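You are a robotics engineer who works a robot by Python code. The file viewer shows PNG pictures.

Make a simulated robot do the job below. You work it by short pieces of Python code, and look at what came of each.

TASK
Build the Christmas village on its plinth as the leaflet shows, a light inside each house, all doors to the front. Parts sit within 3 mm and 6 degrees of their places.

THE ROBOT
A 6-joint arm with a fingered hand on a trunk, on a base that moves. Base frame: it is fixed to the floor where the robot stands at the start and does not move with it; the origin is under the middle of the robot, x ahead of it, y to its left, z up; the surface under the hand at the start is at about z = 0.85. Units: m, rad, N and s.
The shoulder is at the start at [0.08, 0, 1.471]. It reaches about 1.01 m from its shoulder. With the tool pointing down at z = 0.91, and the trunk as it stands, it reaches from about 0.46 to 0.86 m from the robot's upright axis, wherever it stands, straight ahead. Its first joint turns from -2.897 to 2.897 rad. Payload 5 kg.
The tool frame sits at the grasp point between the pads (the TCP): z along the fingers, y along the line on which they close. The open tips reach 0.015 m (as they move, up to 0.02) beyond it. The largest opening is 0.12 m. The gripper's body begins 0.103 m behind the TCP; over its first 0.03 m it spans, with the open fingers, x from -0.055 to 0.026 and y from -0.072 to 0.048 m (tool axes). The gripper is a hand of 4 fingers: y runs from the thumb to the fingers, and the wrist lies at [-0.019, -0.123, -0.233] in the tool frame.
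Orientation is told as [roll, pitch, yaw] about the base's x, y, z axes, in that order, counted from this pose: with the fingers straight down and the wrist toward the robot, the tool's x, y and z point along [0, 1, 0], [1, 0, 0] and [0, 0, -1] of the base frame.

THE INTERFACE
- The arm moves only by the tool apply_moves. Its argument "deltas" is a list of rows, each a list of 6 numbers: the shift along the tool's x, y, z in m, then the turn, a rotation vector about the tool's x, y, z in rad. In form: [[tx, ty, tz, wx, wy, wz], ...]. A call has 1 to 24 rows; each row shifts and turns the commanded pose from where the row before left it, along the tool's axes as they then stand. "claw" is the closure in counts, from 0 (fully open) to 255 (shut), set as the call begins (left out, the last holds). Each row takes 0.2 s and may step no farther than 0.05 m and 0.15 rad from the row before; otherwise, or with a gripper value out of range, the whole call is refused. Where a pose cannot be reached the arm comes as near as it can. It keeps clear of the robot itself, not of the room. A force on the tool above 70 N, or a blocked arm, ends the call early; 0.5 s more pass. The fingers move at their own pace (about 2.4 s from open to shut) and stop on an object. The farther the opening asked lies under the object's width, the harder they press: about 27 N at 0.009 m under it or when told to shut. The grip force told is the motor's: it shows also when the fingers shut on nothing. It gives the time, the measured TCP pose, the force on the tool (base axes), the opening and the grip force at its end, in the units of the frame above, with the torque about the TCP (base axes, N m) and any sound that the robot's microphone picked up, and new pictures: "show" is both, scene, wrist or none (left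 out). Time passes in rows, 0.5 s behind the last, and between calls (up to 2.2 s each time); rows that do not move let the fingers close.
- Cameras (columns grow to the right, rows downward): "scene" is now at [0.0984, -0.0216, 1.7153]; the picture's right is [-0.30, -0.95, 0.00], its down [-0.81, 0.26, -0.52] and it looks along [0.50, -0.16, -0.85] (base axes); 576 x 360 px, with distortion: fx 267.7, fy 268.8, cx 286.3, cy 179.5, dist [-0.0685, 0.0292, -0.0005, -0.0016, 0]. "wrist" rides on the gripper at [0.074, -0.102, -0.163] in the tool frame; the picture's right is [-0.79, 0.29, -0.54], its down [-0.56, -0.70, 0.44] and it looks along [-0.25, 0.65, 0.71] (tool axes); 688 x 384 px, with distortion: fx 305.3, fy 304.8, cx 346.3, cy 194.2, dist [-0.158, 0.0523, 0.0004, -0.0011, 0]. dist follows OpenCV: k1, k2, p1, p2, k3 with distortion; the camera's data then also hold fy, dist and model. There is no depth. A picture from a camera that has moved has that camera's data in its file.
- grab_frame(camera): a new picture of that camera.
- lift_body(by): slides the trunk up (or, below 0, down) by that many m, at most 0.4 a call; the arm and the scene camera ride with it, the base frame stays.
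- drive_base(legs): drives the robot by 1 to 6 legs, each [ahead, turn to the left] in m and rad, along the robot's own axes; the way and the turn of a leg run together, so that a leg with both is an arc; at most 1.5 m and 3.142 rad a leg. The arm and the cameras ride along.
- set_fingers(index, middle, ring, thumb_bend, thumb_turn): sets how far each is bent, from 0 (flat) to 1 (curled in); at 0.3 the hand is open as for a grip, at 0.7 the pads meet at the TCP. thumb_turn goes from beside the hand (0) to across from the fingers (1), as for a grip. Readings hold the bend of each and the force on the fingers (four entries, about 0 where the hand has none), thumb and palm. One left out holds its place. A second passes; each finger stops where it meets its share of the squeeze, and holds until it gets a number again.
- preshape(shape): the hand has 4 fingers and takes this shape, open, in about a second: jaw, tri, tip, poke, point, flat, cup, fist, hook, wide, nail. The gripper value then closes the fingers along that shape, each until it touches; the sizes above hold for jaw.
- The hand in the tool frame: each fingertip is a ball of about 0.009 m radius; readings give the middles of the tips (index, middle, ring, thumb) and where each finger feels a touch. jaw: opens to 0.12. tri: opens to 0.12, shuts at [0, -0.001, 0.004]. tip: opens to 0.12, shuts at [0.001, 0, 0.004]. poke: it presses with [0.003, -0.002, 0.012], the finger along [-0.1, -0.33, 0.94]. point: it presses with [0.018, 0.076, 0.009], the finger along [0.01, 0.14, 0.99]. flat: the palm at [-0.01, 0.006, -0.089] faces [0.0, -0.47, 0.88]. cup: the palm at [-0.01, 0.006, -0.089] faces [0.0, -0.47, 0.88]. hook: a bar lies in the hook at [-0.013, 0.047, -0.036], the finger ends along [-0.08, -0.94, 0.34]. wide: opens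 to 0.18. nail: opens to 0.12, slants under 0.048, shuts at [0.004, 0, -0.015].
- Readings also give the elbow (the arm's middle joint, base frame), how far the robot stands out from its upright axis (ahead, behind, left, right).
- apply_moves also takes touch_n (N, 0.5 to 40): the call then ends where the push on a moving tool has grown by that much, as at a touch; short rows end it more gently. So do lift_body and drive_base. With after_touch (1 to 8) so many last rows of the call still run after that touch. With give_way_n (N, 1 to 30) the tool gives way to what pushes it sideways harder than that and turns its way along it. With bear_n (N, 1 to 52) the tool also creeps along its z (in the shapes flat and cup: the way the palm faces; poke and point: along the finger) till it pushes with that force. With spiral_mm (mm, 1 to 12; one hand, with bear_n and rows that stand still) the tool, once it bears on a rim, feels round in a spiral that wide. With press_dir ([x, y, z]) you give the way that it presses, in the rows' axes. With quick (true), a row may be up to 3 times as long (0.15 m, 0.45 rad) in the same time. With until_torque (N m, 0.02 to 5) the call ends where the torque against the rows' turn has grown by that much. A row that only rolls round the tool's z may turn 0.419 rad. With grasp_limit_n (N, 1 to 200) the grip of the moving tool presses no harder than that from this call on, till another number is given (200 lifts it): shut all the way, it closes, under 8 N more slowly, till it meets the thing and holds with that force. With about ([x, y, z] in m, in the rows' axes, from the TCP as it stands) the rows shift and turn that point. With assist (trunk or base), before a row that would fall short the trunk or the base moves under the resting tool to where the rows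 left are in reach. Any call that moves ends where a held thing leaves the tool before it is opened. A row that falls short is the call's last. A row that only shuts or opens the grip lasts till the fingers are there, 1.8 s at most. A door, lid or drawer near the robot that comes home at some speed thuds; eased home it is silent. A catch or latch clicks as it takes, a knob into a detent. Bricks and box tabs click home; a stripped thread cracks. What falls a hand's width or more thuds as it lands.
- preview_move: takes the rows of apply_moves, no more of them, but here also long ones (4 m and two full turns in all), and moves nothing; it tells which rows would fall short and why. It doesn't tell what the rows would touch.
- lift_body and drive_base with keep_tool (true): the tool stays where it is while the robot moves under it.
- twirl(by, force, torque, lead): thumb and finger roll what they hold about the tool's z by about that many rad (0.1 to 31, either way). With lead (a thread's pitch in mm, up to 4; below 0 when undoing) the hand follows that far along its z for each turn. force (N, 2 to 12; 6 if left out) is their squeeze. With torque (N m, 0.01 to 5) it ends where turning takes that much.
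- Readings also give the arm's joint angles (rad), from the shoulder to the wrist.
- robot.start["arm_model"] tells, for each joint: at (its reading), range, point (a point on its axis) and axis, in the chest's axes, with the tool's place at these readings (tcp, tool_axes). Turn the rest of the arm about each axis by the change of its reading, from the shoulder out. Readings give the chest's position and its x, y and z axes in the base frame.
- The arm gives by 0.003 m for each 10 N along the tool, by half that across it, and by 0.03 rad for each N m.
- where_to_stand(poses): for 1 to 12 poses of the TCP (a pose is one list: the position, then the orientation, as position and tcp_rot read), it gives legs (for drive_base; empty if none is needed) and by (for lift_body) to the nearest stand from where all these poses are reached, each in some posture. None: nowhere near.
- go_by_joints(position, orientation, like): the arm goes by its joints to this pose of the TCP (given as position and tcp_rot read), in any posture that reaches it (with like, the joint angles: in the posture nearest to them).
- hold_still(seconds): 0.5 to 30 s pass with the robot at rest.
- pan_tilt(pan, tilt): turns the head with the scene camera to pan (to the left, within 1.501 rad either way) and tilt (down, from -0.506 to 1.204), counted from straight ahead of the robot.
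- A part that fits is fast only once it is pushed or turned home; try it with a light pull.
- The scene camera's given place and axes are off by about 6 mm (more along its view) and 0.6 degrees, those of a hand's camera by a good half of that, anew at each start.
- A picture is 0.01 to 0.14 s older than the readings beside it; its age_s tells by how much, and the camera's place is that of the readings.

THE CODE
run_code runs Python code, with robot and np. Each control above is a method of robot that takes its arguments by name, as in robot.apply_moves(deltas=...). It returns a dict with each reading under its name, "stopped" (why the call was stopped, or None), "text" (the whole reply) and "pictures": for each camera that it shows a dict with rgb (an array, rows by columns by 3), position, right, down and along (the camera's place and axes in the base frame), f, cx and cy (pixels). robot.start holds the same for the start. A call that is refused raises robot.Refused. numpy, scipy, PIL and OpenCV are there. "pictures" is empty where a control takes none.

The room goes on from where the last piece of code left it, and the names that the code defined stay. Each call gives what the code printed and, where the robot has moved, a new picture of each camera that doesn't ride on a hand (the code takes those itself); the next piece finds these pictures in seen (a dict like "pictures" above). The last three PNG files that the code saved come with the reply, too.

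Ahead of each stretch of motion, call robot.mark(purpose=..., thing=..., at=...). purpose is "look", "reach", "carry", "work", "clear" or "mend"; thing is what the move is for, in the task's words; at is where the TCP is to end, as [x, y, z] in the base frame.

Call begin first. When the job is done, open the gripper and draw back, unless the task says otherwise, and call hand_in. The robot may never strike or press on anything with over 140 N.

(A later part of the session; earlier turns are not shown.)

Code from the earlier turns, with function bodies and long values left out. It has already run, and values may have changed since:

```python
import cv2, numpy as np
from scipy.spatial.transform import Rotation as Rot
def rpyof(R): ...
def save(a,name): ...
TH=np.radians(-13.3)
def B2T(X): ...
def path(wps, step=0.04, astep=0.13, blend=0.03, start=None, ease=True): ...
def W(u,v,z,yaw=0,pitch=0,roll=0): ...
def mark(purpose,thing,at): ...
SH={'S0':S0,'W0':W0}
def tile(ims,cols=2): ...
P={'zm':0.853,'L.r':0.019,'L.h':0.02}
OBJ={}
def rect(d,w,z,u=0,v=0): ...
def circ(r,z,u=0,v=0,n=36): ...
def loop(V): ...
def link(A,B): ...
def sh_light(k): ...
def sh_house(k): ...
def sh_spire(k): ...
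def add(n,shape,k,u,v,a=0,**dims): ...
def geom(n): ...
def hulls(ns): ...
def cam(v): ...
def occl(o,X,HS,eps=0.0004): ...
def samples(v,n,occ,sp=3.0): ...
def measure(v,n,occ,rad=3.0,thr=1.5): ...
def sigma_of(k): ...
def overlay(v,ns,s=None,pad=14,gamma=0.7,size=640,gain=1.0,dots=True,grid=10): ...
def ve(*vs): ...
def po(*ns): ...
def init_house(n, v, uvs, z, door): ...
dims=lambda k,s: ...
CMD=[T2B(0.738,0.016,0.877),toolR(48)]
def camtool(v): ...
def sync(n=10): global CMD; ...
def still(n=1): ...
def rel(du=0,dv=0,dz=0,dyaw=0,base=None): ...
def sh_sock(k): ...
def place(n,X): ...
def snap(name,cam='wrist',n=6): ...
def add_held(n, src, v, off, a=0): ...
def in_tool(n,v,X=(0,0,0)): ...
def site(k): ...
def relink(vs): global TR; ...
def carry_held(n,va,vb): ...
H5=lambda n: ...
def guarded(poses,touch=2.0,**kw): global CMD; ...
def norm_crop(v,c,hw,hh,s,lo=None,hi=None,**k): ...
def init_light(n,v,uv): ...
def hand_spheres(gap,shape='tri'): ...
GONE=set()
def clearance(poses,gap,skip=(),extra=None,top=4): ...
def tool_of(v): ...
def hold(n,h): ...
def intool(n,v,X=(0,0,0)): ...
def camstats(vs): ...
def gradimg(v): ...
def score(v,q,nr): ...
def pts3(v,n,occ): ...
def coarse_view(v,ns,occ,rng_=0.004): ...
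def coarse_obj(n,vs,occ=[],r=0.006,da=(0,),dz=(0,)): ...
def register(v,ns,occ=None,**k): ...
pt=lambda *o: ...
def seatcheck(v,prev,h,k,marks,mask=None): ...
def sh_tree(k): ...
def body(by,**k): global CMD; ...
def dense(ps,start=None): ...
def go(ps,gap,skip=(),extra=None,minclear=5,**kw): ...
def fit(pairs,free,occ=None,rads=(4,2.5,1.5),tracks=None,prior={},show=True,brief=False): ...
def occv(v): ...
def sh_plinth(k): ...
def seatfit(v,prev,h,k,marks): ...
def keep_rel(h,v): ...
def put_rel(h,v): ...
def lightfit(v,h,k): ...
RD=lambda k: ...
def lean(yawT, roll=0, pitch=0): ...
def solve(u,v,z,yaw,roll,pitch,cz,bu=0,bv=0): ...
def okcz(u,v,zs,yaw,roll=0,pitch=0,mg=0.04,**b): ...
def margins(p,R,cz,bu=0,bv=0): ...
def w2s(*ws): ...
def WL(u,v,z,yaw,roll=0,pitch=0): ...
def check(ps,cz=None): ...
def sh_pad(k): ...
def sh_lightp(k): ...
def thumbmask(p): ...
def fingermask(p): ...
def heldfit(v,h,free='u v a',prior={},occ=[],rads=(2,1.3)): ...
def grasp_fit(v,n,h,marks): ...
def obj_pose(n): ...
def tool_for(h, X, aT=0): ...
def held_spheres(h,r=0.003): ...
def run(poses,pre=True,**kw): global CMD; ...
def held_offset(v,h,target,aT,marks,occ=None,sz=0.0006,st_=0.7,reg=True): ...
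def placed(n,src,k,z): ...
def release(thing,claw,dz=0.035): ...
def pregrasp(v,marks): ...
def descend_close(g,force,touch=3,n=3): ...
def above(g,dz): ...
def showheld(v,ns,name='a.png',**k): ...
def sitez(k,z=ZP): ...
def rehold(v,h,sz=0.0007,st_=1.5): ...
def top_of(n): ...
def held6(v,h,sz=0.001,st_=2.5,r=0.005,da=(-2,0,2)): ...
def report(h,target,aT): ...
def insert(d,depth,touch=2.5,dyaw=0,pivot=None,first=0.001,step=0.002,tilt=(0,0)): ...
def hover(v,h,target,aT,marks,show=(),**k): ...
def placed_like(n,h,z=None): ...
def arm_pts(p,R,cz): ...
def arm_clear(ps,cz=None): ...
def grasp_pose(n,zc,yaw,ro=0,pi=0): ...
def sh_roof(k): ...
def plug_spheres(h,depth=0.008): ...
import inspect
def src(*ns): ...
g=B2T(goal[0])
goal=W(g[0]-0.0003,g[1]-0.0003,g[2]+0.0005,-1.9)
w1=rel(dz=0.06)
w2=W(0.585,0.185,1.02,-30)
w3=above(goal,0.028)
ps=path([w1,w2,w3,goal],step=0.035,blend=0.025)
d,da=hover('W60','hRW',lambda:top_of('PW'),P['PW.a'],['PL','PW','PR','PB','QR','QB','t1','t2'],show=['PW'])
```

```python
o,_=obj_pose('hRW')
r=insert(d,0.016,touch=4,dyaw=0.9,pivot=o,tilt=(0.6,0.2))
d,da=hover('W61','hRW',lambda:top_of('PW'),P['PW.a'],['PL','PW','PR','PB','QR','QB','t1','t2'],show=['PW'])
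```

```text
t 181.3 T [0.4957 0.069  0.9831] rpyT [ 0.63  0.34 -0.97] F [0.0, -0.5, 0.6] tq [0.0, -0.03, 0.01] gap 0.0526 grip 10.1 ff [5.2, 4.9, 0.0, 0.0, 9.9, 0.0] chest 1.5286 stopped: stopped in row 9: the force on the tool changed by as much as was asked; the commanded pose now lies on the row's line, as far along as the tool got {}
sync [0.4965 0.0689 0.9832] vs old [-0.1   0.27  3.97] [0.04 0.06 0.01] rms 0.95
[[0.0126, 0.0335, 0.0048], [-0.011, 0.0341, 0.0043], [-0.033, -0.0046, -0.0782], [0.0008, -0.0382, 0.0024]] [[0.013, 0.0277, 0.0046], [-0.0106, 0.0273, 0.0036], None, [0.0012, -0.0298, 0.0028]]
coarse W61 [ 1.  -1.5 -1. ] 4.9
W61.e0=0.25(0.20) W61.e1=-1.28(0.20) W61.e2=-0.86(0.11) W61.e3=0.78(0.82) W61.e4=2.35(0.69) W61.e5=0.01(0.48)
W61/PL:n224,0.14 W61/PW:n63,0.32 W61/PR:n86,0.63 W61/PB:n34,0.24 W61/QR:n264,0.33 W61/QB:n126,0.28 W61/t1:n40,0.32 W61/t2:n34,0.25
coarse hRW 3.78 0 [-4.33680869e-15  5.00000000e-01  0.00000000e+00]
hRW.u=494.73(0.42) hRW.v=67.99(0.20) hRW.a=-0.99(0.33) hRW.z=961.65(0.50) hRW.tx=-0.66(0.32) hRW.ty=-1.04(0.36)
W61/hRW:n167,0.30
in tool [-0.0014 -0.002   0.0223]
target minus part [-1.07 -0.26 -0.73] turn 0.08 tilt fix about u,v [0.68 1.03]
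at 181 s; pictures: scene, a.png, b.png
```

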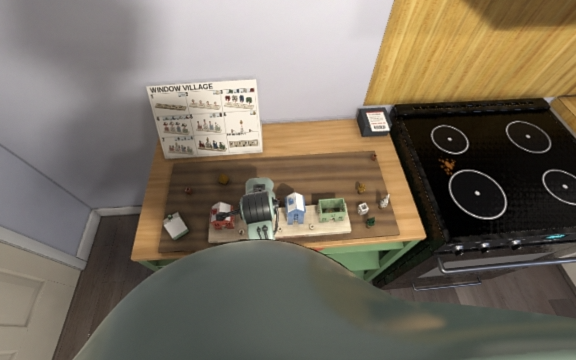

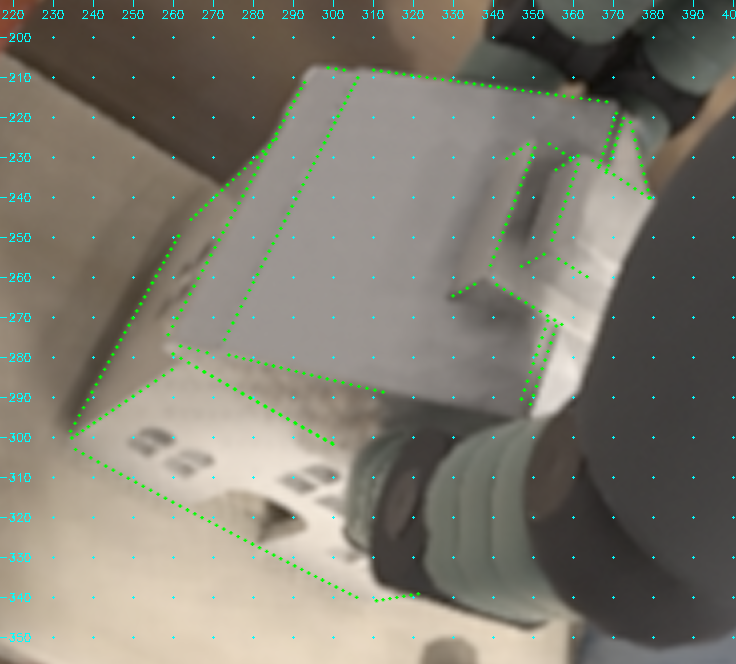

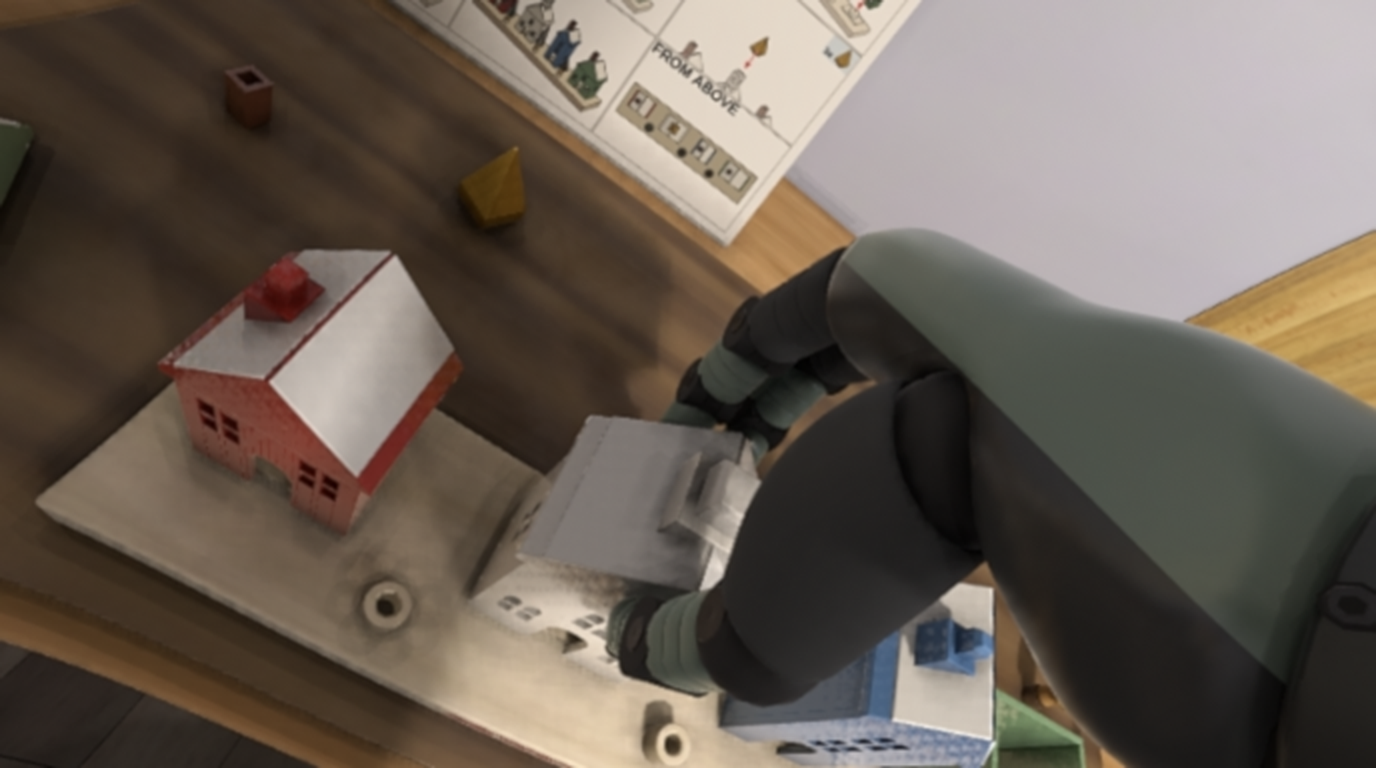

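```python
placed_like('QW','hRW');P['QW.u']=P['PW.u']+0.0003;P['QW.v']=P['PW.v']
print(okcz(P['RG.u'],P['RG.v'],[0.889,0.93,1.0],P['RG.a']),okcz(P['PG.u'],P['PG.v'],[0.974,1.03],0))
gG=W(P['RG.u'],P['RG.v'],0.889,P['RG.a']);pre=above(gG,0.04)
s0=rel(dz=0.048)
ps=path([W(0.497,0.12,1.045,-8),W(0.497,0.30,1.02,-42),above(gG,0.065),pre],start=s0,step=0.04)
print(len(ps),clearance(dense([s0]+ps),0.073),check(ps),arm_clear(ps))
print(clearance([gG],0.073,skip=['RG']))
save(tile([overlay('W58',['RG']),overlay('W59',['RG'])]),'a.png') if False else None
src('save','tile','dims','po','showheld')
```

```text
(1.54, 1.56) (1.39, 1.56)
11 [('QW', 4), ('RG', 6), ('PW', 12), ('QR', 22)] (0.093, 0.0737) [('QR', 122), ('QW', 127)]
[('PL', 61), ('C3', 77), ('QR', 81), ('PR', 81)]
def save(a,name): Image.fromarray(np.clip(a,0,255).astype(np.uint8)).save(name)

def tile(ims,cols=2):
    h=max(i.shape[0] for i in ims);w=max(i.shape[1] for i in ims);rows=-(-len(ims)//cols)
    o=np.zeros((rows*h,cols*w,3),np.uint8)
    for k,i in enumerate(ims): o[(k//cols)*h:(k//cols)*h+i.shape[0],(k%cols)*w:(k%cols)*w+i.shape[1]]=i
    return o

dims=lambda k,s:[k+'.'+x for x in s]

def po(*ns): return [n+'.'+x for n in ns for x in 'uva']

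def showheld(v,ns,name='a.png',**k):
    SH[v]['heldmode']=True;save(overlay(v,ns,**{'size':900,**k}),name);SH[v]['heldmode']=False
at 181 s; pictures: none, as the robot has not moved
```

```python
print(check([gG]),check([pre]))
s0=rel(dz=0.05)
ps=path([W(0.497,0.11,1.055,-4),W(0.497,0.30,1.03,-42),above(gG,0.07),pre],start=s0,step=0.04)
print(len(ps),clearance(dense([s0]+ps),0.073),check(ps))
assert check([gG])[0]>0.03
release('white roof',100,dz=0.05)
mark('reach','green roof',gG[0])
go(ps,0.073,minclear=4)
err=pregrasp('W62',['PL','PR','QR','RG','C3','SP'])
```

```text
(0.291, 0.0512) (0.184, 0.0737)
11 [('QW', 4), ('RG', 6), ('PW', 12), ('QR', 28)] (0.076, 0.0737)
t 183.7 T [0.4959 0.0686 1.0322] rpyT [ 0.63  0.34 -0.97] F [-0.9, -1.0, 0.0] tq [0.0, 0.01, -0.02] gap 0.073 grip 0.0 ff [0.0, 0.0, 0.1, 0.0, 0.1, 0.0] chest 1.5286 stopped: None {}
rows 11 clear [('RG', 6), ('QW', 16), ('QR', 28), ('PR', 48)] ik (0.076, 0.0737)
t 186.3 T [0.5002 0.3781 0.9292] rpyT [  0.17   0.23 -58.09] F [0.1, 1.1, 0.4] tq [0.04, 0.03, -0.01] gap 0.073 grip 0.0 ff [0.0, 0.1, 0.0, 0.1, 0.1, 0.0] chest 1.5287 stopped: None {}
coarse W62 [-0.5  0.   1. ] 4.95
W62.e0=-0.52(0.30) W62.e1=-0.06(0.31) W62.e2=0.58(0.31) W62.e3=0.07(1.11) W62.e4=1.45(1.20) W62.e5=2.68(1.17)
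W62/RG:n209,0.37 W62/C3:n38,0.42 W62/SP:n39,0.51
tool error [ 1.22 -0.57 -0.08] [ 0.07 -0.24 -0.21]
at 186 s; pictures: scene, a.png
```

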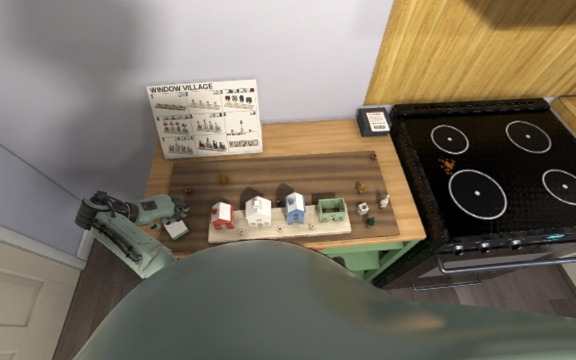

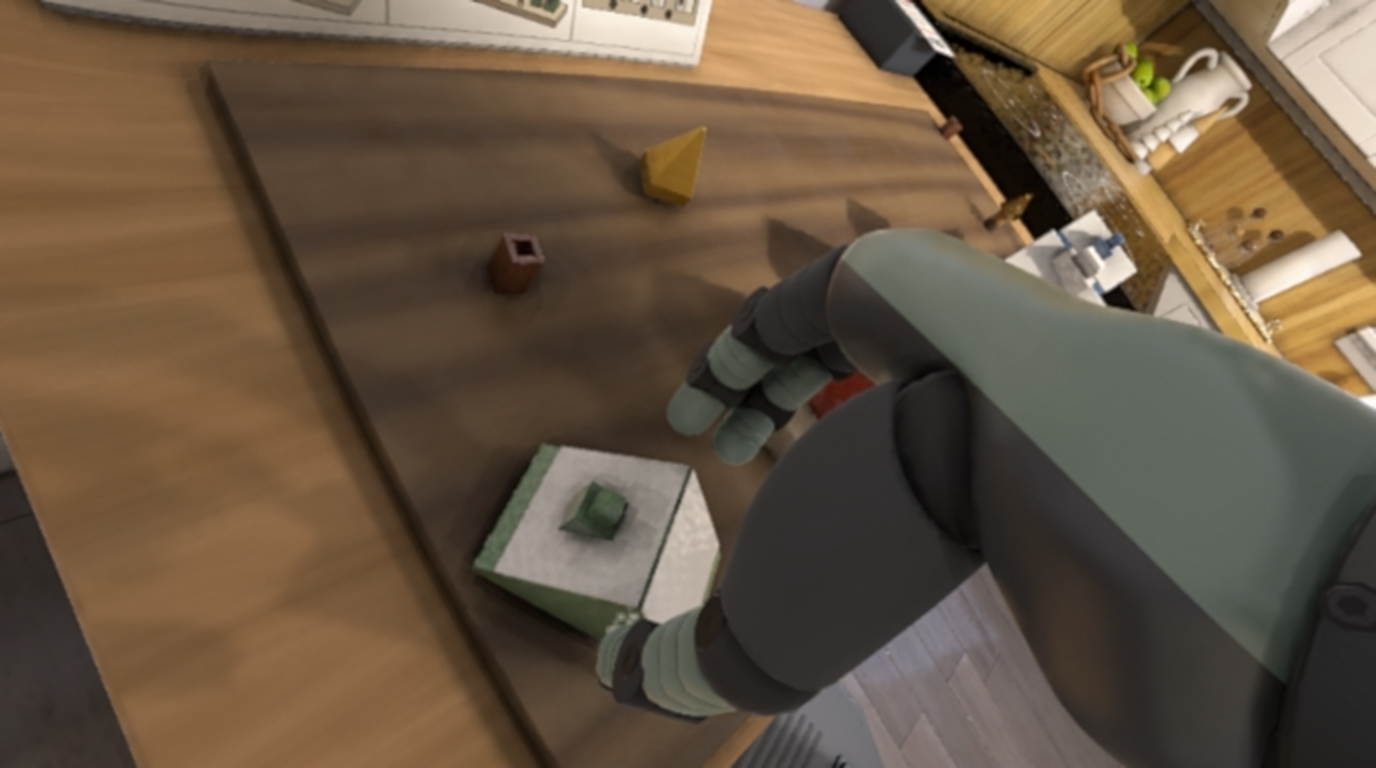

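```python
vs=[]
for v in SH:
    if v[0]=='W' and v+'.e0' in P:
        try:
            n=len(samples(v,'RG',['RG'],sp=2.0)[2])
            if n>60: vs.append((v,n))
        except Exception as e: pass
print(vs)
save(overlay('W62',['RG'],size=900),'a.png')
```

```text
[('W0', 287), ('W4', 416), ('W5', 432), ('W6', 437), ('W11', 112), ('W25', 61), ('W33', 456), ('W34', 464), ('W35', 405), ('W38', 142), ('W39', 146), ('W40', 140), ('W44', 108), ('W45', 107), ('W46', 109), ('W55', 289), ('W56', 301), ('W57', 270), ('W62', 332)]
at 186 s; pictures: a.png
```

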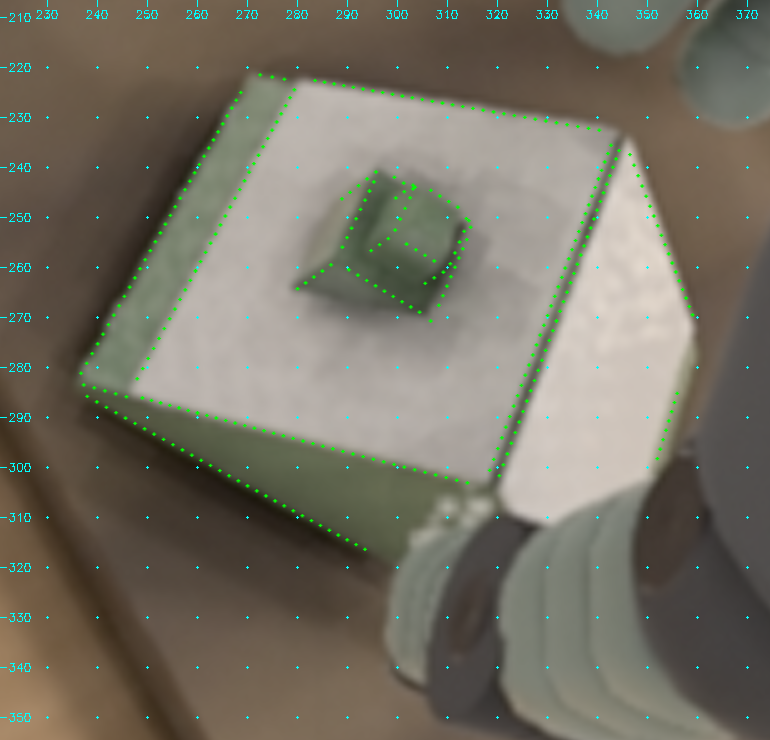

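```python
vv=['W4','W5','W6','W33','W34','W35','W55','W56','W57','W62']
fit([(v,'RG') for v in vv]+[('W62','C3'),('W62','SP')],po('RG')+['RG.z']+dims('RG',['w','h','s','sv','sh'])+ve('W62'),rads=(2,1.3))
tp,tR=tool_of('W62');err=B2T(tp-CMD[0]);print(np.round(err*1000,2))
save(tile([overlay('W62',['RG']),overlay('W34',['RG'])]),'a.png')
```

```text
RG.u=499.35(0.07) RG.v=375.72(0.08) RG.a=-58.02(0.06) RG.z=869.85(0.16) RG.w=91.87(0.14) RG.h=44.61(0.13) RG.s=7.43(0.08) RG.sv=21.50(0.15) RG.sh=35.08(0.21)
W4/RG:n261,0.26 W5/RG:n268,0.20 W6/RG:n267,0.32 W33/RG:n275,0.59 W34/RG:n269,0.42 W35/RG:n252,0.30 W55/RG:n179,0.27 W56/RG:n189,0.29 W57/RG:n165,0.22 W62/RG:n208,0.27 W62/C3:n38,0.35 W62/SP:n39,0.46
[ 1.1  -0.56  0.15]
at 186 s; pictures: a.png
```

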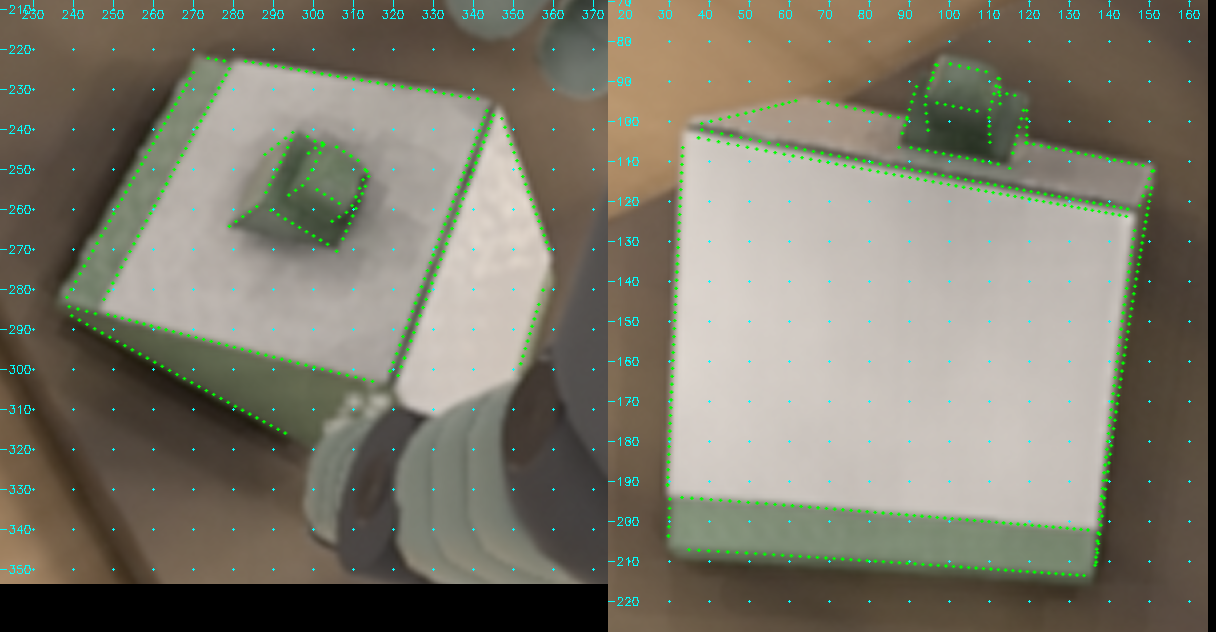

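```python
P['RG.w']=0.094;P['RG.s']=0.009
fit([(v,'RG') for v in vv],po('RG')+['RG.z']+dims('RG',['h','sv','sh']),rads=(2,1.3))
g=W(P['RG.u']-err[0],P['RG.v']-err[1],0.8895,P['RG.a'])
descend_close(g,10)
snap('W63');grasp_fit('W63','RG','hRG',['C3','SP','RG']);showheld('W63',['hRG'])
```

```text
RG.u=499.43(0.04) RG.v=375.77(0.04) RG.a=-58.08(0.06) RG.z=868.49(0.10) RG.h=46.48(0.10) RG.sv=21.39(0.14) RG.sh=36.46(0.20)
W4/RG:n260,0.18 W5/RG:n268,0.19 W6/RG:n269,0.28 W33/RG:n266,0.47 W34/RG:n282,0.46 W35/RG:n251,0.34 W55/RG:n181,0.19 W56/RG:n190,0.19 W57/RG:n166,0.18 W62/RG:n208,0.15
t 188.3 T [0.4988 0.3778 0.8912] rpyT [  0.29   0.23 -58.09] F [0.0, -0.4, 0.2] tq [0.02, 0.01, -0.01] gap 0.073 grip 0.1 ff [0.0, 0.1, 0.0, 0.0, 0.0, 0.1] chest 1.5286 stopped: None {}
[[0.0107, 0.0452, 0.0046], [-0.0112, 0.0451, 0.004], [-0.0328, -0.0078, -0.0658], [0.0, -0.0472, 0.0039]] None
t 190.0 T [0.4986 0.3774 0.891 ] rpyT [  0.29   0.23 -58.09] F [-0.1, -0.3, 0.0] tq [-0.02, -0.01, -0.01] gap 0.0528 grip 10.5 ff [5.1, 4.8, 0.1, 0.1, 9.7, 0.0] chest 1.5286 stopped: None {}
[[0.0108, 0.0355, 0.0056], [-0.011, 0.0349, 0.0049], [-0.0339, -0.008, -0.0718], [0.0007, -0.0369, 0.0036]] [[0.011, 0.0286, 0.0049], [-0.0113, 0.0286, 0.0057], None, [-0.0005, -0.0299, 0.0029]]
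coarse W63 [ 0.5 -1.5  2. ] 4.61
W63.e0=0.39(0.25) W63.e1=-1.38(0.27) W63.e2=2.11(0.31) W63.e3=0.22(1.17) W63.e4=1.07(1.18) W63.e5=0.48(1.10)
W63/C3:n42,0.88 W63/SP:n47,1.02 W63/RG:n166,0.20
RG.u=499.47(0.08) RG.v=375.73(0.12) RG.a=-57.75(0.21)
W63/RG:n211,0.20
in tool [ 0.001  -0.0019  0.0223]
at 190 s; pictures: scene, a.png
```

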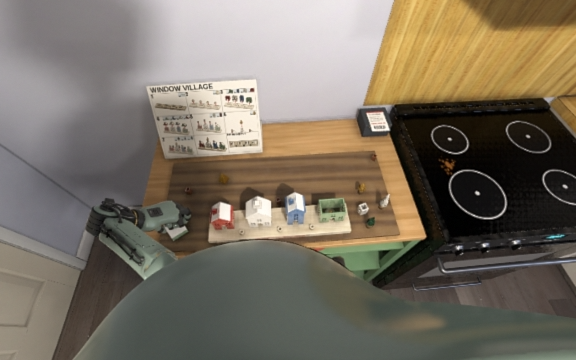

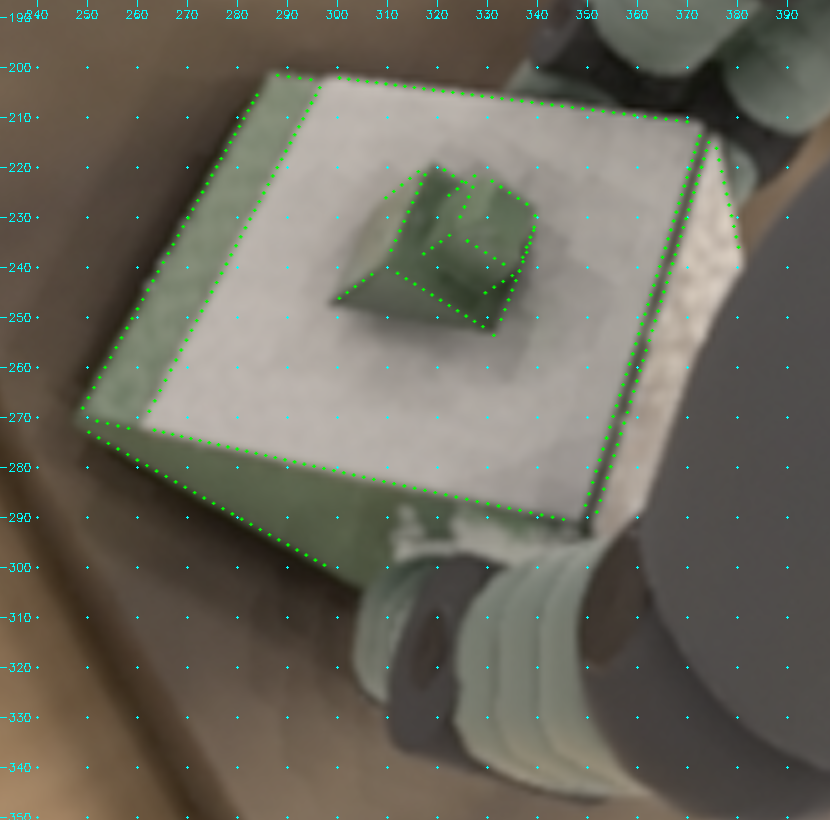

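```python
goal=tool_for('hRG',top_of('PG')+[0,0,0.012],P['PG.a']);e=np.degrees(rpyof(Rot.from_euler('z',-TH).as_matrix()@goal[1]));print(B2T(goal[0]),e)
ps=path([rel(dz=0.07),W(0.54,0.27,1.04,-44),W(0.55,0.08,1.072,-22),W(0.53,-0.09,1.072,-4),above(goal,0.05),goal],step=0.045,blend=0.03)
print(len(ps),clearance(dense(ps[:-1]),0.0585,extra=plug_spheres('hRG')),check(ps),arm_clear(ps))
for p in ps: print(np.round(B2T(p[0]),3),clearance([p],0.0585,extra=plug_spheres('hRG'),top=2),check([p]))
```

```text
[ 0.49428358 -0.18270789  0.98714582] [ 0.24188122  0.07819662 -0.67015488]
18 [('QB', 19), ('QW', 21), ('QR', 21), ('PG', 23)] (0.093, 0.0652) [('QR', 112), ('QB', 116)]
[0.498 0.376 0.913] [('PL', 67), ('PR', 82)] (0.223, 0.0652)
[0.5   0.371 0.953] [('PL', 68), ('C3', 79)] (0.124, 0.0893)
[0.51  0.346 0.982] [('PR', 62), ('QR', 65)] (0.093, 0.123)
[0.523 0.314 1.007] [('QR', 40), ('PR', 42)] (0.093, 0.1574)
[0.535 0.281 1.031] [('QR', 25), ('PR', 57)] (0.103, 0.1902)
[0.541 0.242 1.045] [('QR', 31), ('PR', 71)] (0.135, 0.2237)
[0.544 0.2   1.052] [('QR', 38), ('PW', 61)] (0.185, 0.256)
[0.546 0.158 1.059] [('QW', 32), ('QR', 45)] (0.238, 0.2844)
[0.548 0.115 1.066] [('QW', 22), ('QR', 52)] (0.288, 0.3077)
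[0.548 0.073 1.071] [('QW', 27), ('QB', 56)] (0.334, 0.3256)
[0.544 0.031 1.072] [('QW', 28), ('QB', 33)] (0.359, 0.338)
[ 0.539 -0.012  1.072] [('QB', 25), ('QW', 28)] (0.342, 0.3435)
[ 0.534 -0.055  1.072] [('QB', 24), ('QW', 57)] (0.348, 0.3415)
[ 0.526 -0.096  1.068] [('QB', 20), ('PB', 59)] (0.375, 0.333)
[ 0.513 -0.134  1.055] [('QB', 35), ('PB', 46)] (0.413, 0.3214)
[ 0.5   -0.169  1.039] [('PB', 38), ('QB', 48)] (0.432, 0.3049)
[ 0.494 -0.183  1.006] [('PG', 23), ('QB', 48)] (0.511, 0.2819)
[ 0.494 -0.183  0.987] [('PG', 4), ('L4p', 40)] (0.565, 0.2697)
at 190 s; pictures: none, as the robot has not moved
```

```python
mark('carry','green roof',goal[0]-[0,0,0.012])
go(ps,0.0585,extra=plug_spheres('hRG'),minclear=3)
d,da=hover('W64','hRG',lambda:top_of('PG'),P['PG.a'],['PL','PG','PB','PW','QB','QW','t3','t2'],show=['PG'])
```

```text
rows 18 clear [('PG', 4), ('QB', 18), ('QW', 21), ('QR', 21)] ik (0.093, 0.0652)
t 194.0 T [ 0.4954 -0.1825  0.9874] rpyT [ 0.23  0.29 -0.68] F [0.6, -0.2, -0.5] tq [-0.02, 0.03, 0.04] gap 0.0528 grip 10.0 ff [4.7, 5.2, 0.0, 0.0, 9.7, 0.0] chest 1.5287 stopped: None {}
coarse W64 [-0.5 -0.5 -1. ] 5.39
W64.e0=0.34(0.13) W64.e1=-0.51(0.17) W64.e2=-0.83(0.15) W64.e3=-0.35(0.63) W64.e4=-3.00(0.63) W64.e5=-0.04(0.51)
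W64/PL:n237,0.16 W64/PG:n98,0.47 W64/PB:n88,0.35 W64/PW:n68,0.31 W64/QB:n276,0.26 W64/QW:n90,0.26 W64/t3:n40,0.15 W64/t2:n40,0.30
coarse hRG 4.78 0 [-5.00000000e-01 -4.33680869e-15  0.00000000e+00]
hRG.u=492.23(0.31) hRG.v=-181.54(0.15) hRG.a=-0.05(0.24) hRG.z=966.34(0.41) hRG.tx=-0.36(0.30) hRG.ty=0.29(0.27)
W64/hRG:n217,0.17
in tool [ 0.0011 -0.0028  0.0215]
target minus part [  0.12  -0.06 -13.46] turn -0.2 tilt fix about u,v [ 0.36 -0.29]
at 194 s; pictures: scene, a.png, b.png
```

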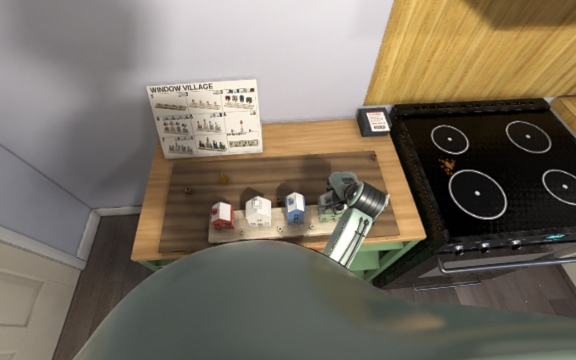

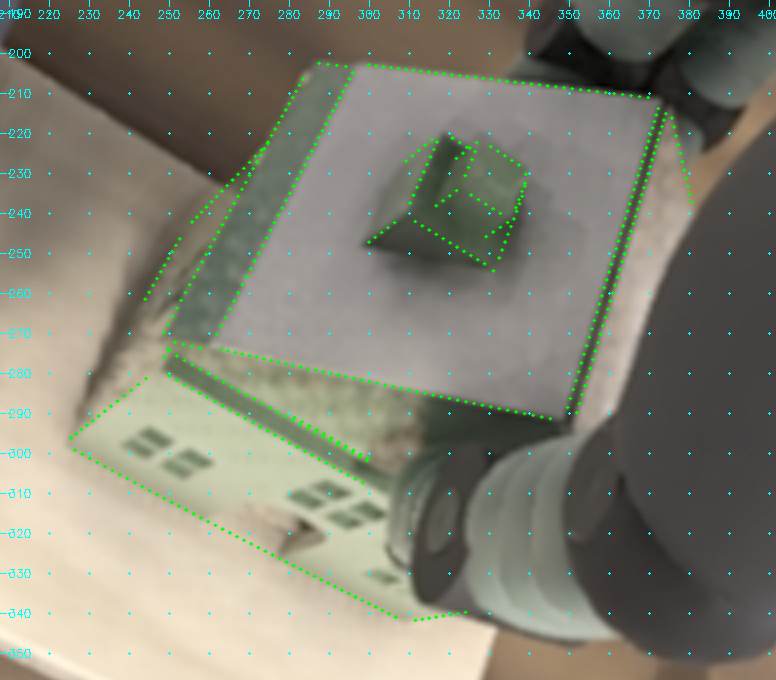

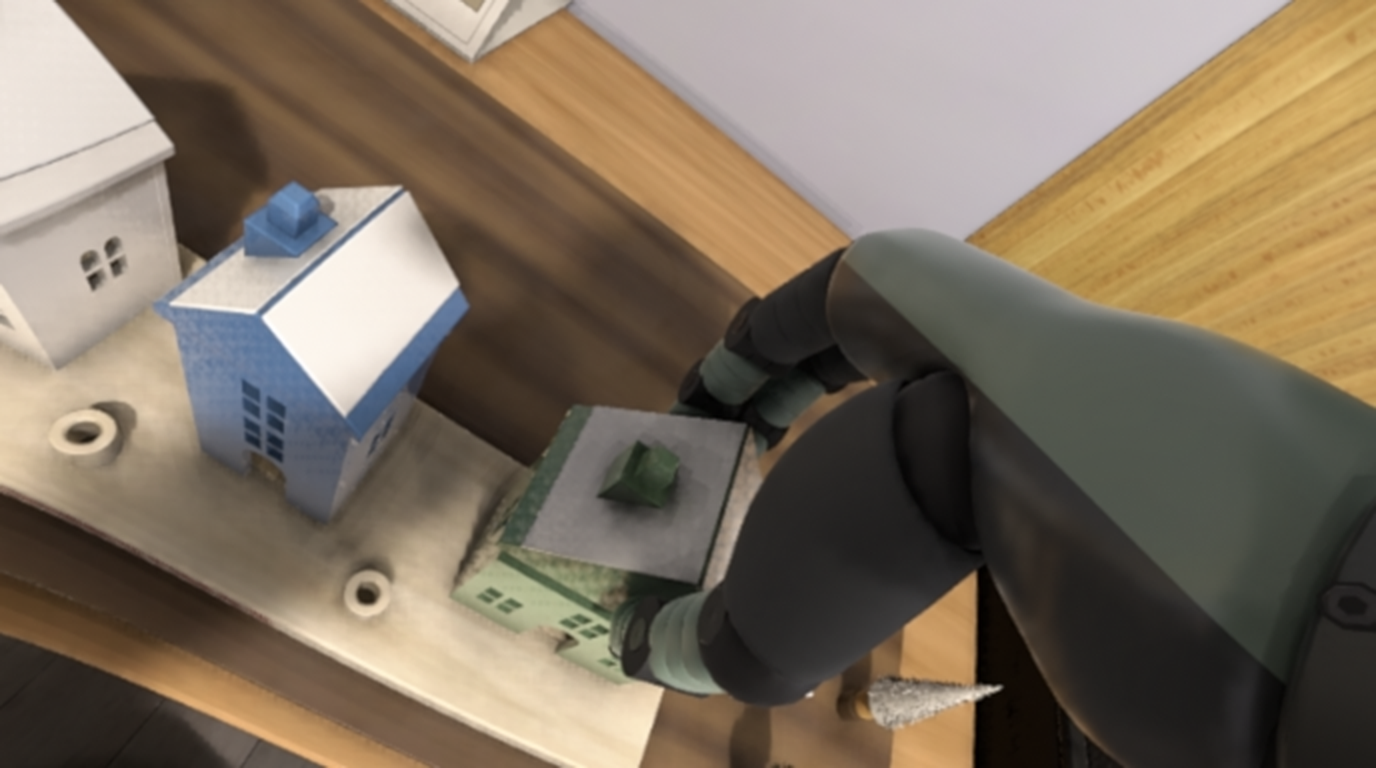

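```python
o,_=obj_pose('hRG')
r=insert(d,0.017,touch=4,dyaw=0,pivot=o)
d,da=hover('W65','hRG',lambda:top_of('PG'),P['PG.a'],['PL','PG','PB','PW','QB','QW','t3','t2'],show=['PG'])
```

```text
t 196.3 T [ 0.4937 -0.1837  0.9757] rpyT [ 0.23  0.17 -0.79] F [0.0, -0.1, 1.1] tq [0.02, -0.03, -0.01] gap 0.0534 grip 9.4 ff [5.0, 5.4, 0.0, 0.1, 9.9, 0.0] chest 1.5286 stopped: stopped in row 9: the force on the tool changed by as much as was asked; the commanded pose now lies on the row's line, as far along as the tool got {}
sync [ 0.4947 -0.1828  0.9755] vs old [0.27 0.02 5.38] [0.11 0.05 0.04] rms 0.94
[[0.0107, 0.0335, 0.0045], [-0.011, 0.0338, 0.0032], [-0.0322, -0.0049, -0.0777], [-0.0004, -0.0383, 0.0032]] [[0.0104, 0.0274, 0.005], [-0.0113, 0.0284, 0.0039], None, [0.0001, -0.0293, 0.0031]]
coarse W65 [ 0.  -0.5 -1. ] 5.25
W65.e0=0.24(0.12) W65.e1=-0.74(0.17) W65.e2=-0.65(0.15) W65.e3=-0.73(0.62) W65.e4=-2.64(0.63) W65.e5=0.62(0.53)
W65/PL:n242,0.20 W65/PG:n77,0.46 W65/PB:n101,0.41 W65/PW:n61,0.25 W65/QB:n292,0.26 W65/QW:n83,0.27 W65/t3:n40,0.20 W65/t2:n40,0.40
coarse hRG 4.52 0 [-5.00000000e-01 -4.33680869e-15  0.00000000e+00]
hRG.u=492.49(0.34) hRG.v=-182.13(0.15) hRG.a=0.08(0.25) hRG.z=953.74(0.46) hRG.tx=-0.07(0.32) hRG.ty=-0.45(0.29)
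W65/hRG:n215,0.20
in tool [ 0.0008 -0.0021  0.0221]
target minus part [-0.14  0.53 -0.85] turn -0.33 tilt fix about u,v [0.07 0.45]
at 196 s; pictures: scene, a.png, b.png
```

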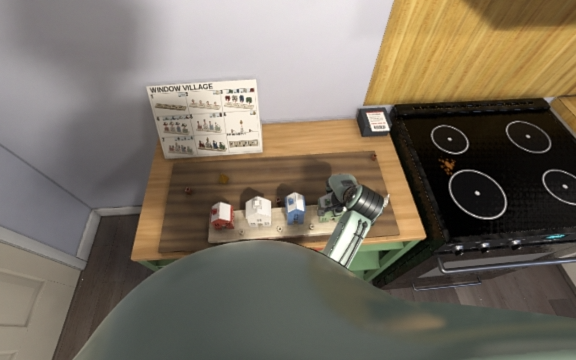

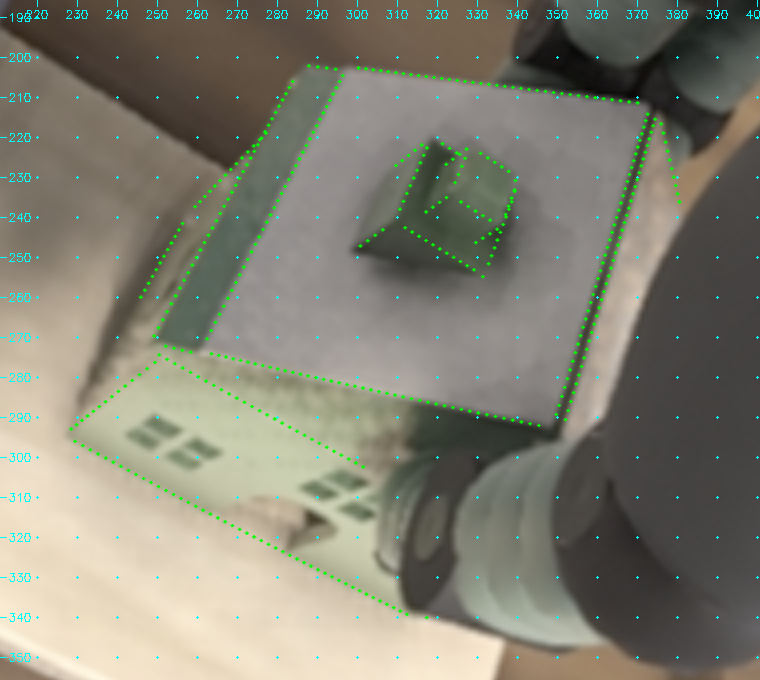

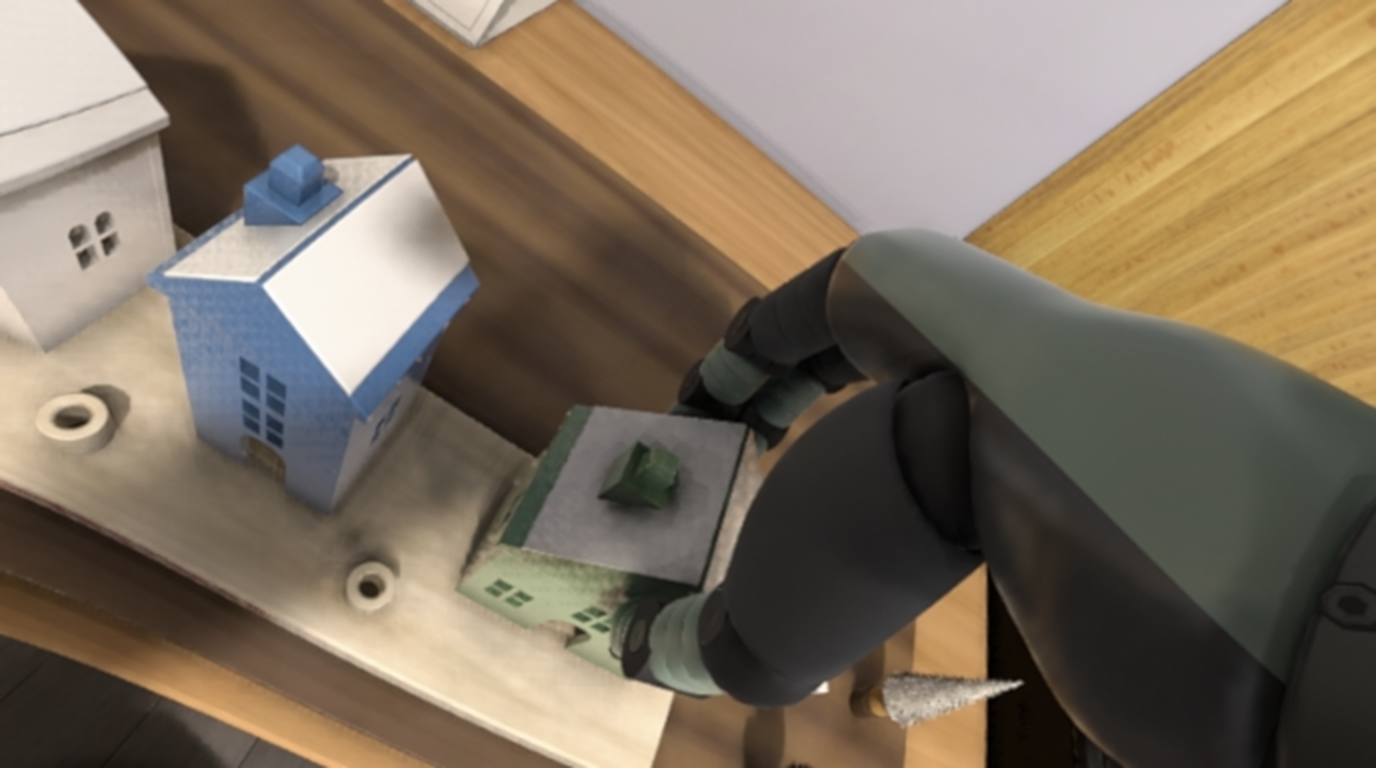

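```python
placed_like('QG','hRG');P['QG.v']=P['PG.v']-0.0002
def best_views(n,k=6):
    out=[]
    for v in SH:
        if v[0]=='W' and v+'.e0' in P:
            try:
                m=len(samples(v,n,[n],sp=2.0)[2])
                if m>20: out.append((m,v))
            except Exception as e: pass
    return sorted(out)[::-1][:k]
for n in ['BF','C1','C2','C3','SP','TGr','TSi','TGo']: print(n,best_views(n,10))
save(tile([overlay(v,['BF'],size=420,dots=False) for m,v in best_views('BF',6)],3),'a.png')
```

```text
BF [(234, 'W21'), (234, 'W20'), (195, 'W14'), (184, 'W19'), (166, 'W13'), (136, 'W12'), (129, 'W25'), (126, 'W26'), (101, 'W23'), (91, 'W30')]
C1 [(134, 'W8'), (105, 'W7'), (83, 'W23'), (83, 'W22'), (71, 'W37'), (71, 'W17'), (71, 'W15'), (69, 'W16'), (68, 'W65'), (66, 'W6')]
C2 [(82, 'W53'), (69, 'W52'), (59, 'W19'), (48, 'W54'), (31, 'W59'), (31, 'W58'), (28, 'W30'), (25, 'W63'), (25, 'W62')]
C3 [(111, 'W59'), (87, 'W58'), (79, 'W63'), (68, 'W62'), (68, 'W6'), (65, 'W61'), (65, 'W5'), (64, 'W60'), (64, 'W34'), (62, 'W4')]
SP [(173, 'W48'), (166, 'W47'), (143, 'W37'), (139, 'W36'), (138, 'W1'), (132, 'W3'), (129, 'W2'), (115, 'W59'), (98, 'W58'), (86, 'W9')]
TGr [(185, 'W14'), (147, 'W13'), (145, 'W21'), (145, 'W20'), (140, 'W19'), (118, 'W12'), (85, 'W53'), (34, 'W63'), (28, 'W52')]
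TSi [(182, 'W14'), (162, 'W13'), (159, 'W21'), (159, 'W20'), (125, 'W19'), (120, 'W12'), (104, 'W53'), (102, 'W29'), (102, 'W28'), (100, 'W27')]
TGo [(127, 'W21'), (127, 'W20'), (102, 'W19'), (92, 'W14'), (87, 'W13'), (73, 'W29'), (73, 'W28'), (73, 'W12'), (70, 'W27'), (66, 'W30')]
at 196 s; pictures: a.png
```

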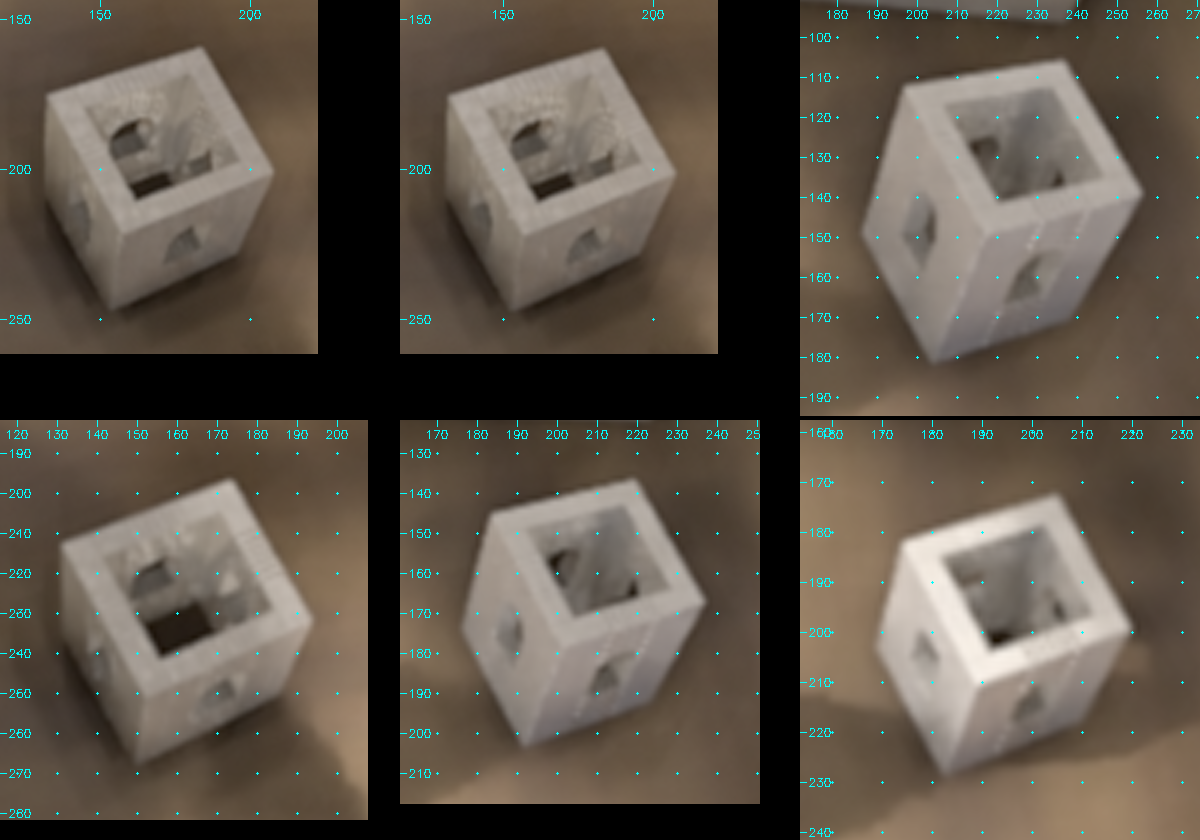

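```python
zc=0.862+0.0305
for yaw in (16,-74,106):
    g=grasp_pose('BF',zc,yaw)
    print(yaw,okcz(P['BF.u'],P['BF.v'],[0.897,0.94,1.0],yaw),check([g]),clearance(dense(path([g],start=above(g,0.09),step=0.01)),0.042,skip=['BF']),arm_clear([g]))
def seat(n):
    k=OBJ[n][1];return place(n,np.array([0,P[k+'.sv'],P[k+'.sh']]))
for n in ['QR','QW','QB','QG']:
    s=B2T(seat(n));print(n,np.round(s,4),[(y,okcz(s[0],s[1],[s[2]+0.024,s[2]+0.075],y)) for y in (0,-90,90)])
for n in ['C1','C2','C3']: print(n,[(round(y),okcz(P[n+'.u'],P[n+'.v'],[0.886,0.93],y)) for y in P[n+'.a']+np.array([-90,0,90])])
n='SP';print(n,[(round(y),okcz(P[n+'.u'],P[n+'.v'],[0.878,0.93],y)) for y in P[n+'.a']+np.array([-90,0,90])])
```

```text
16 (1.37, 1.56) (0.631, 0.1162) [('QG', -13), ('TGr', -7), ('PG', 7), ('TGo', 17)] [('TGr', 52), ('QG', 79)]
-74 (1.35, 1.56) (0.777, 0.1619) [('QG', -16), ('PG', 7), ('TGr', 11), ('TSi', 13)] [('QB', 48), ('QG', 64)]
106 None (0.311, -0.0126) [('QG', -17), ('TSi', 3), ('PG', 7), ('PL', 12)] [('TSi', -12), ('TGr', 28)]
QR [0.4945 0.2113 0.9753] [(0, (1.41, 1.56)), (-90, None), (90, (1.51, 1.56))]
QW [0.494  0.0676 1.006 ] [(0, (1.44, 1.56)), (-90, None), (90, None)]
QB [ 0.4934 -0.0405  1.0088] [(0, (1.45, 1.56)), (-90, None), (90, None)]
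QG [ 0.4925 -0.1604  0.9902] [(0, (1.43, 1.56)), (-90, (1.54, 1.56)), (90, None)]
C1 [(-76, (1.42, 1.56)), (14, (1.27, 1.56)), (104, (1.51, 1.56))]
C2 [(-126, None), (-36, (1.1, 1.45)), (54, None)]
C3 [(-101, None), (-11, (1.19, 1.56)), (79, (1.18, 1.56))]
SP [(-118, None), (-28, (1.22, 1.56)), (62, (1.19, 1.56))]
at 196 s; pictures: none, as the robot has not moved
```

```python
gB=grasp_pose('BF',zc,P['BF.a']-90);pre=above(gB,0.035)
for gap in (0.04,0.045,0.05): print(gap,clearance(path([gB],start=above(gB,0.12),step=0.005),gap,skip=['BF']))
s0=rel(dz=0.05)
ps=path([W(0.499,-0.235,1.04,-30),above(gB,0.115),pre],start=s0,step=0.035,astep=0.14)
print(len(ps),check(ps),arm_clear(ps))
for p in ps: print(np.round(B2T(p[0]),3),clearance([p],0.044,top=2),clearance([p],0.06,top=2))
```

```text
0.04 [('TGr', 11), ('TSi', 14), ('QG', 14), ('PL', 16)]
0.045 [('TGr', 11), ('TSi', 12), ('PL', 14), ('QG', 14)]
0.05 [('TSi', 9), ('TGr', 11), ('PL', 11), ('QG', 13)]
13 (0.474, 0.1851) [('QB', 71), ('QG', 85)]
[ 0.495 -0.19   1.028] [('QG', 11), ('PG', 59)] [('QG', 11), ('PG', 59)]
[ 0.496 -0.204  1.031] [('QG', 18), ('PG', 63)] [('QG', 17), ('PG', 63)]
[ 0.498 -0.217  1.035] [('QG', 27), ('PG', 66)] [('QG', 25), ('PG', 66)]
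[ 0.499 -0.231  1.038] [('QG', 36), ('PG', 69)] [('QG', 33), ('PG', 69)]
[ 0.5   -0.244  1.036] [('QG', 41), ('PG', 67)] [('QG', 38), ('PG', 67)]
[ 0.501 -0.256  1.032] [('QG', 44), ('PG', 63)] [('QG', 40), ('PG', 63)]
[ 0.502 -0.269  1.027] [('QG', 47), ('PG', 58)] [('QG', 43), ('PG', 58)]
[ 0.503 -0.282  1.022] [('QG', 50), ('TGr', 53)] [('QG', 46), ('TGr', 53)]
[ 0.504 -0.294  1.017] [('TGr', 47), ('PG', 48)] [('TSi', 42), ('TGr', 47)]
[ 0.505 -0.304  1.006] [('TSi', 37), ('PG', 39)] [('TSi', 31), ('PG', 37)]
[ 0.505 -0.307  0.98 ] [('TSi', 29), ('PG', 30)] [('TSi', 22), ('PG', 28)]
[ 0.505 -0.307  0.947] [('PG', 18), ('TSi', 22)] [('TSi', 15), ('PG', 16)]
[ 0.505 -0.307  0.932] [('QG', 16), ('BF', 17)] [('TSi', 12), ('QG', 14)]
at 196 s; pictures: none, as the robot has not moved
```

```python
release('green roof',100,dz=0.05)
mark('reach','belfry',gB[0])
ps=path([W(0.499,-0.235,1.04,-30),above(gB,0.115),pre],step=0.035,astep=0.14)
go(ps,0.05,claw=160)
err=pregrasp('W66',['PL','PG','QG','BF','TGo','TSi'])
save(overlay('W66',['BF'],size=700),'b.png')
```

```text
t 198.7 T [ 0.4931 -0.1836  1.0263] rpyT [ 0.11  0.17 -0.79] F [-0.5, -0.2, 0.4] tq [-0.04, -0.01, 0.01] gap 0.0722 grip 0.1 ff [0.0, 0.0, 0.0, 0.0, 0.1, 0.1] chest 1.5286 stopped: None {}
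rows 13 clear [('QG', 10), ('TSi', 17), ('BF', 17), ('PG', 17)] ik (0.474, 0.1851)
t 201.8 T [ 0.5059 -0.3089  0.9302] rpyT [  0.11   0.34 -74.02] F [0.0, -0.7, 0.1] tq [0.0, 0.02, -0.01] gap 0.0449 grip 0.1 ff [0.1, 0.0, 0.1, 0.0, 0.0, 0.0] chest 1.5287 stopped: None {}
coarse W66 [-2.5 -0.5  2. ] 4.89
W66.e0=-1.28(0.20) W66.e1=-1.10(0.28) W66.e2=0.12(0.33) W66.e3=-0.37(1.14) W66.e4=-0.76(0.96) W66.e5=1.26(1.04)
W66/PL:n83,0.26 W66/PG:n27,0.46 W66/QG:n32,0.21 W66/BF:n63,0.20 W66/TGo:n49,0.73
tool error [ 0.81 -1.57 -2.79] [ 0.32 -0.08 -0.28]
at 202 s; pictures: scene, a.png, b.png
```

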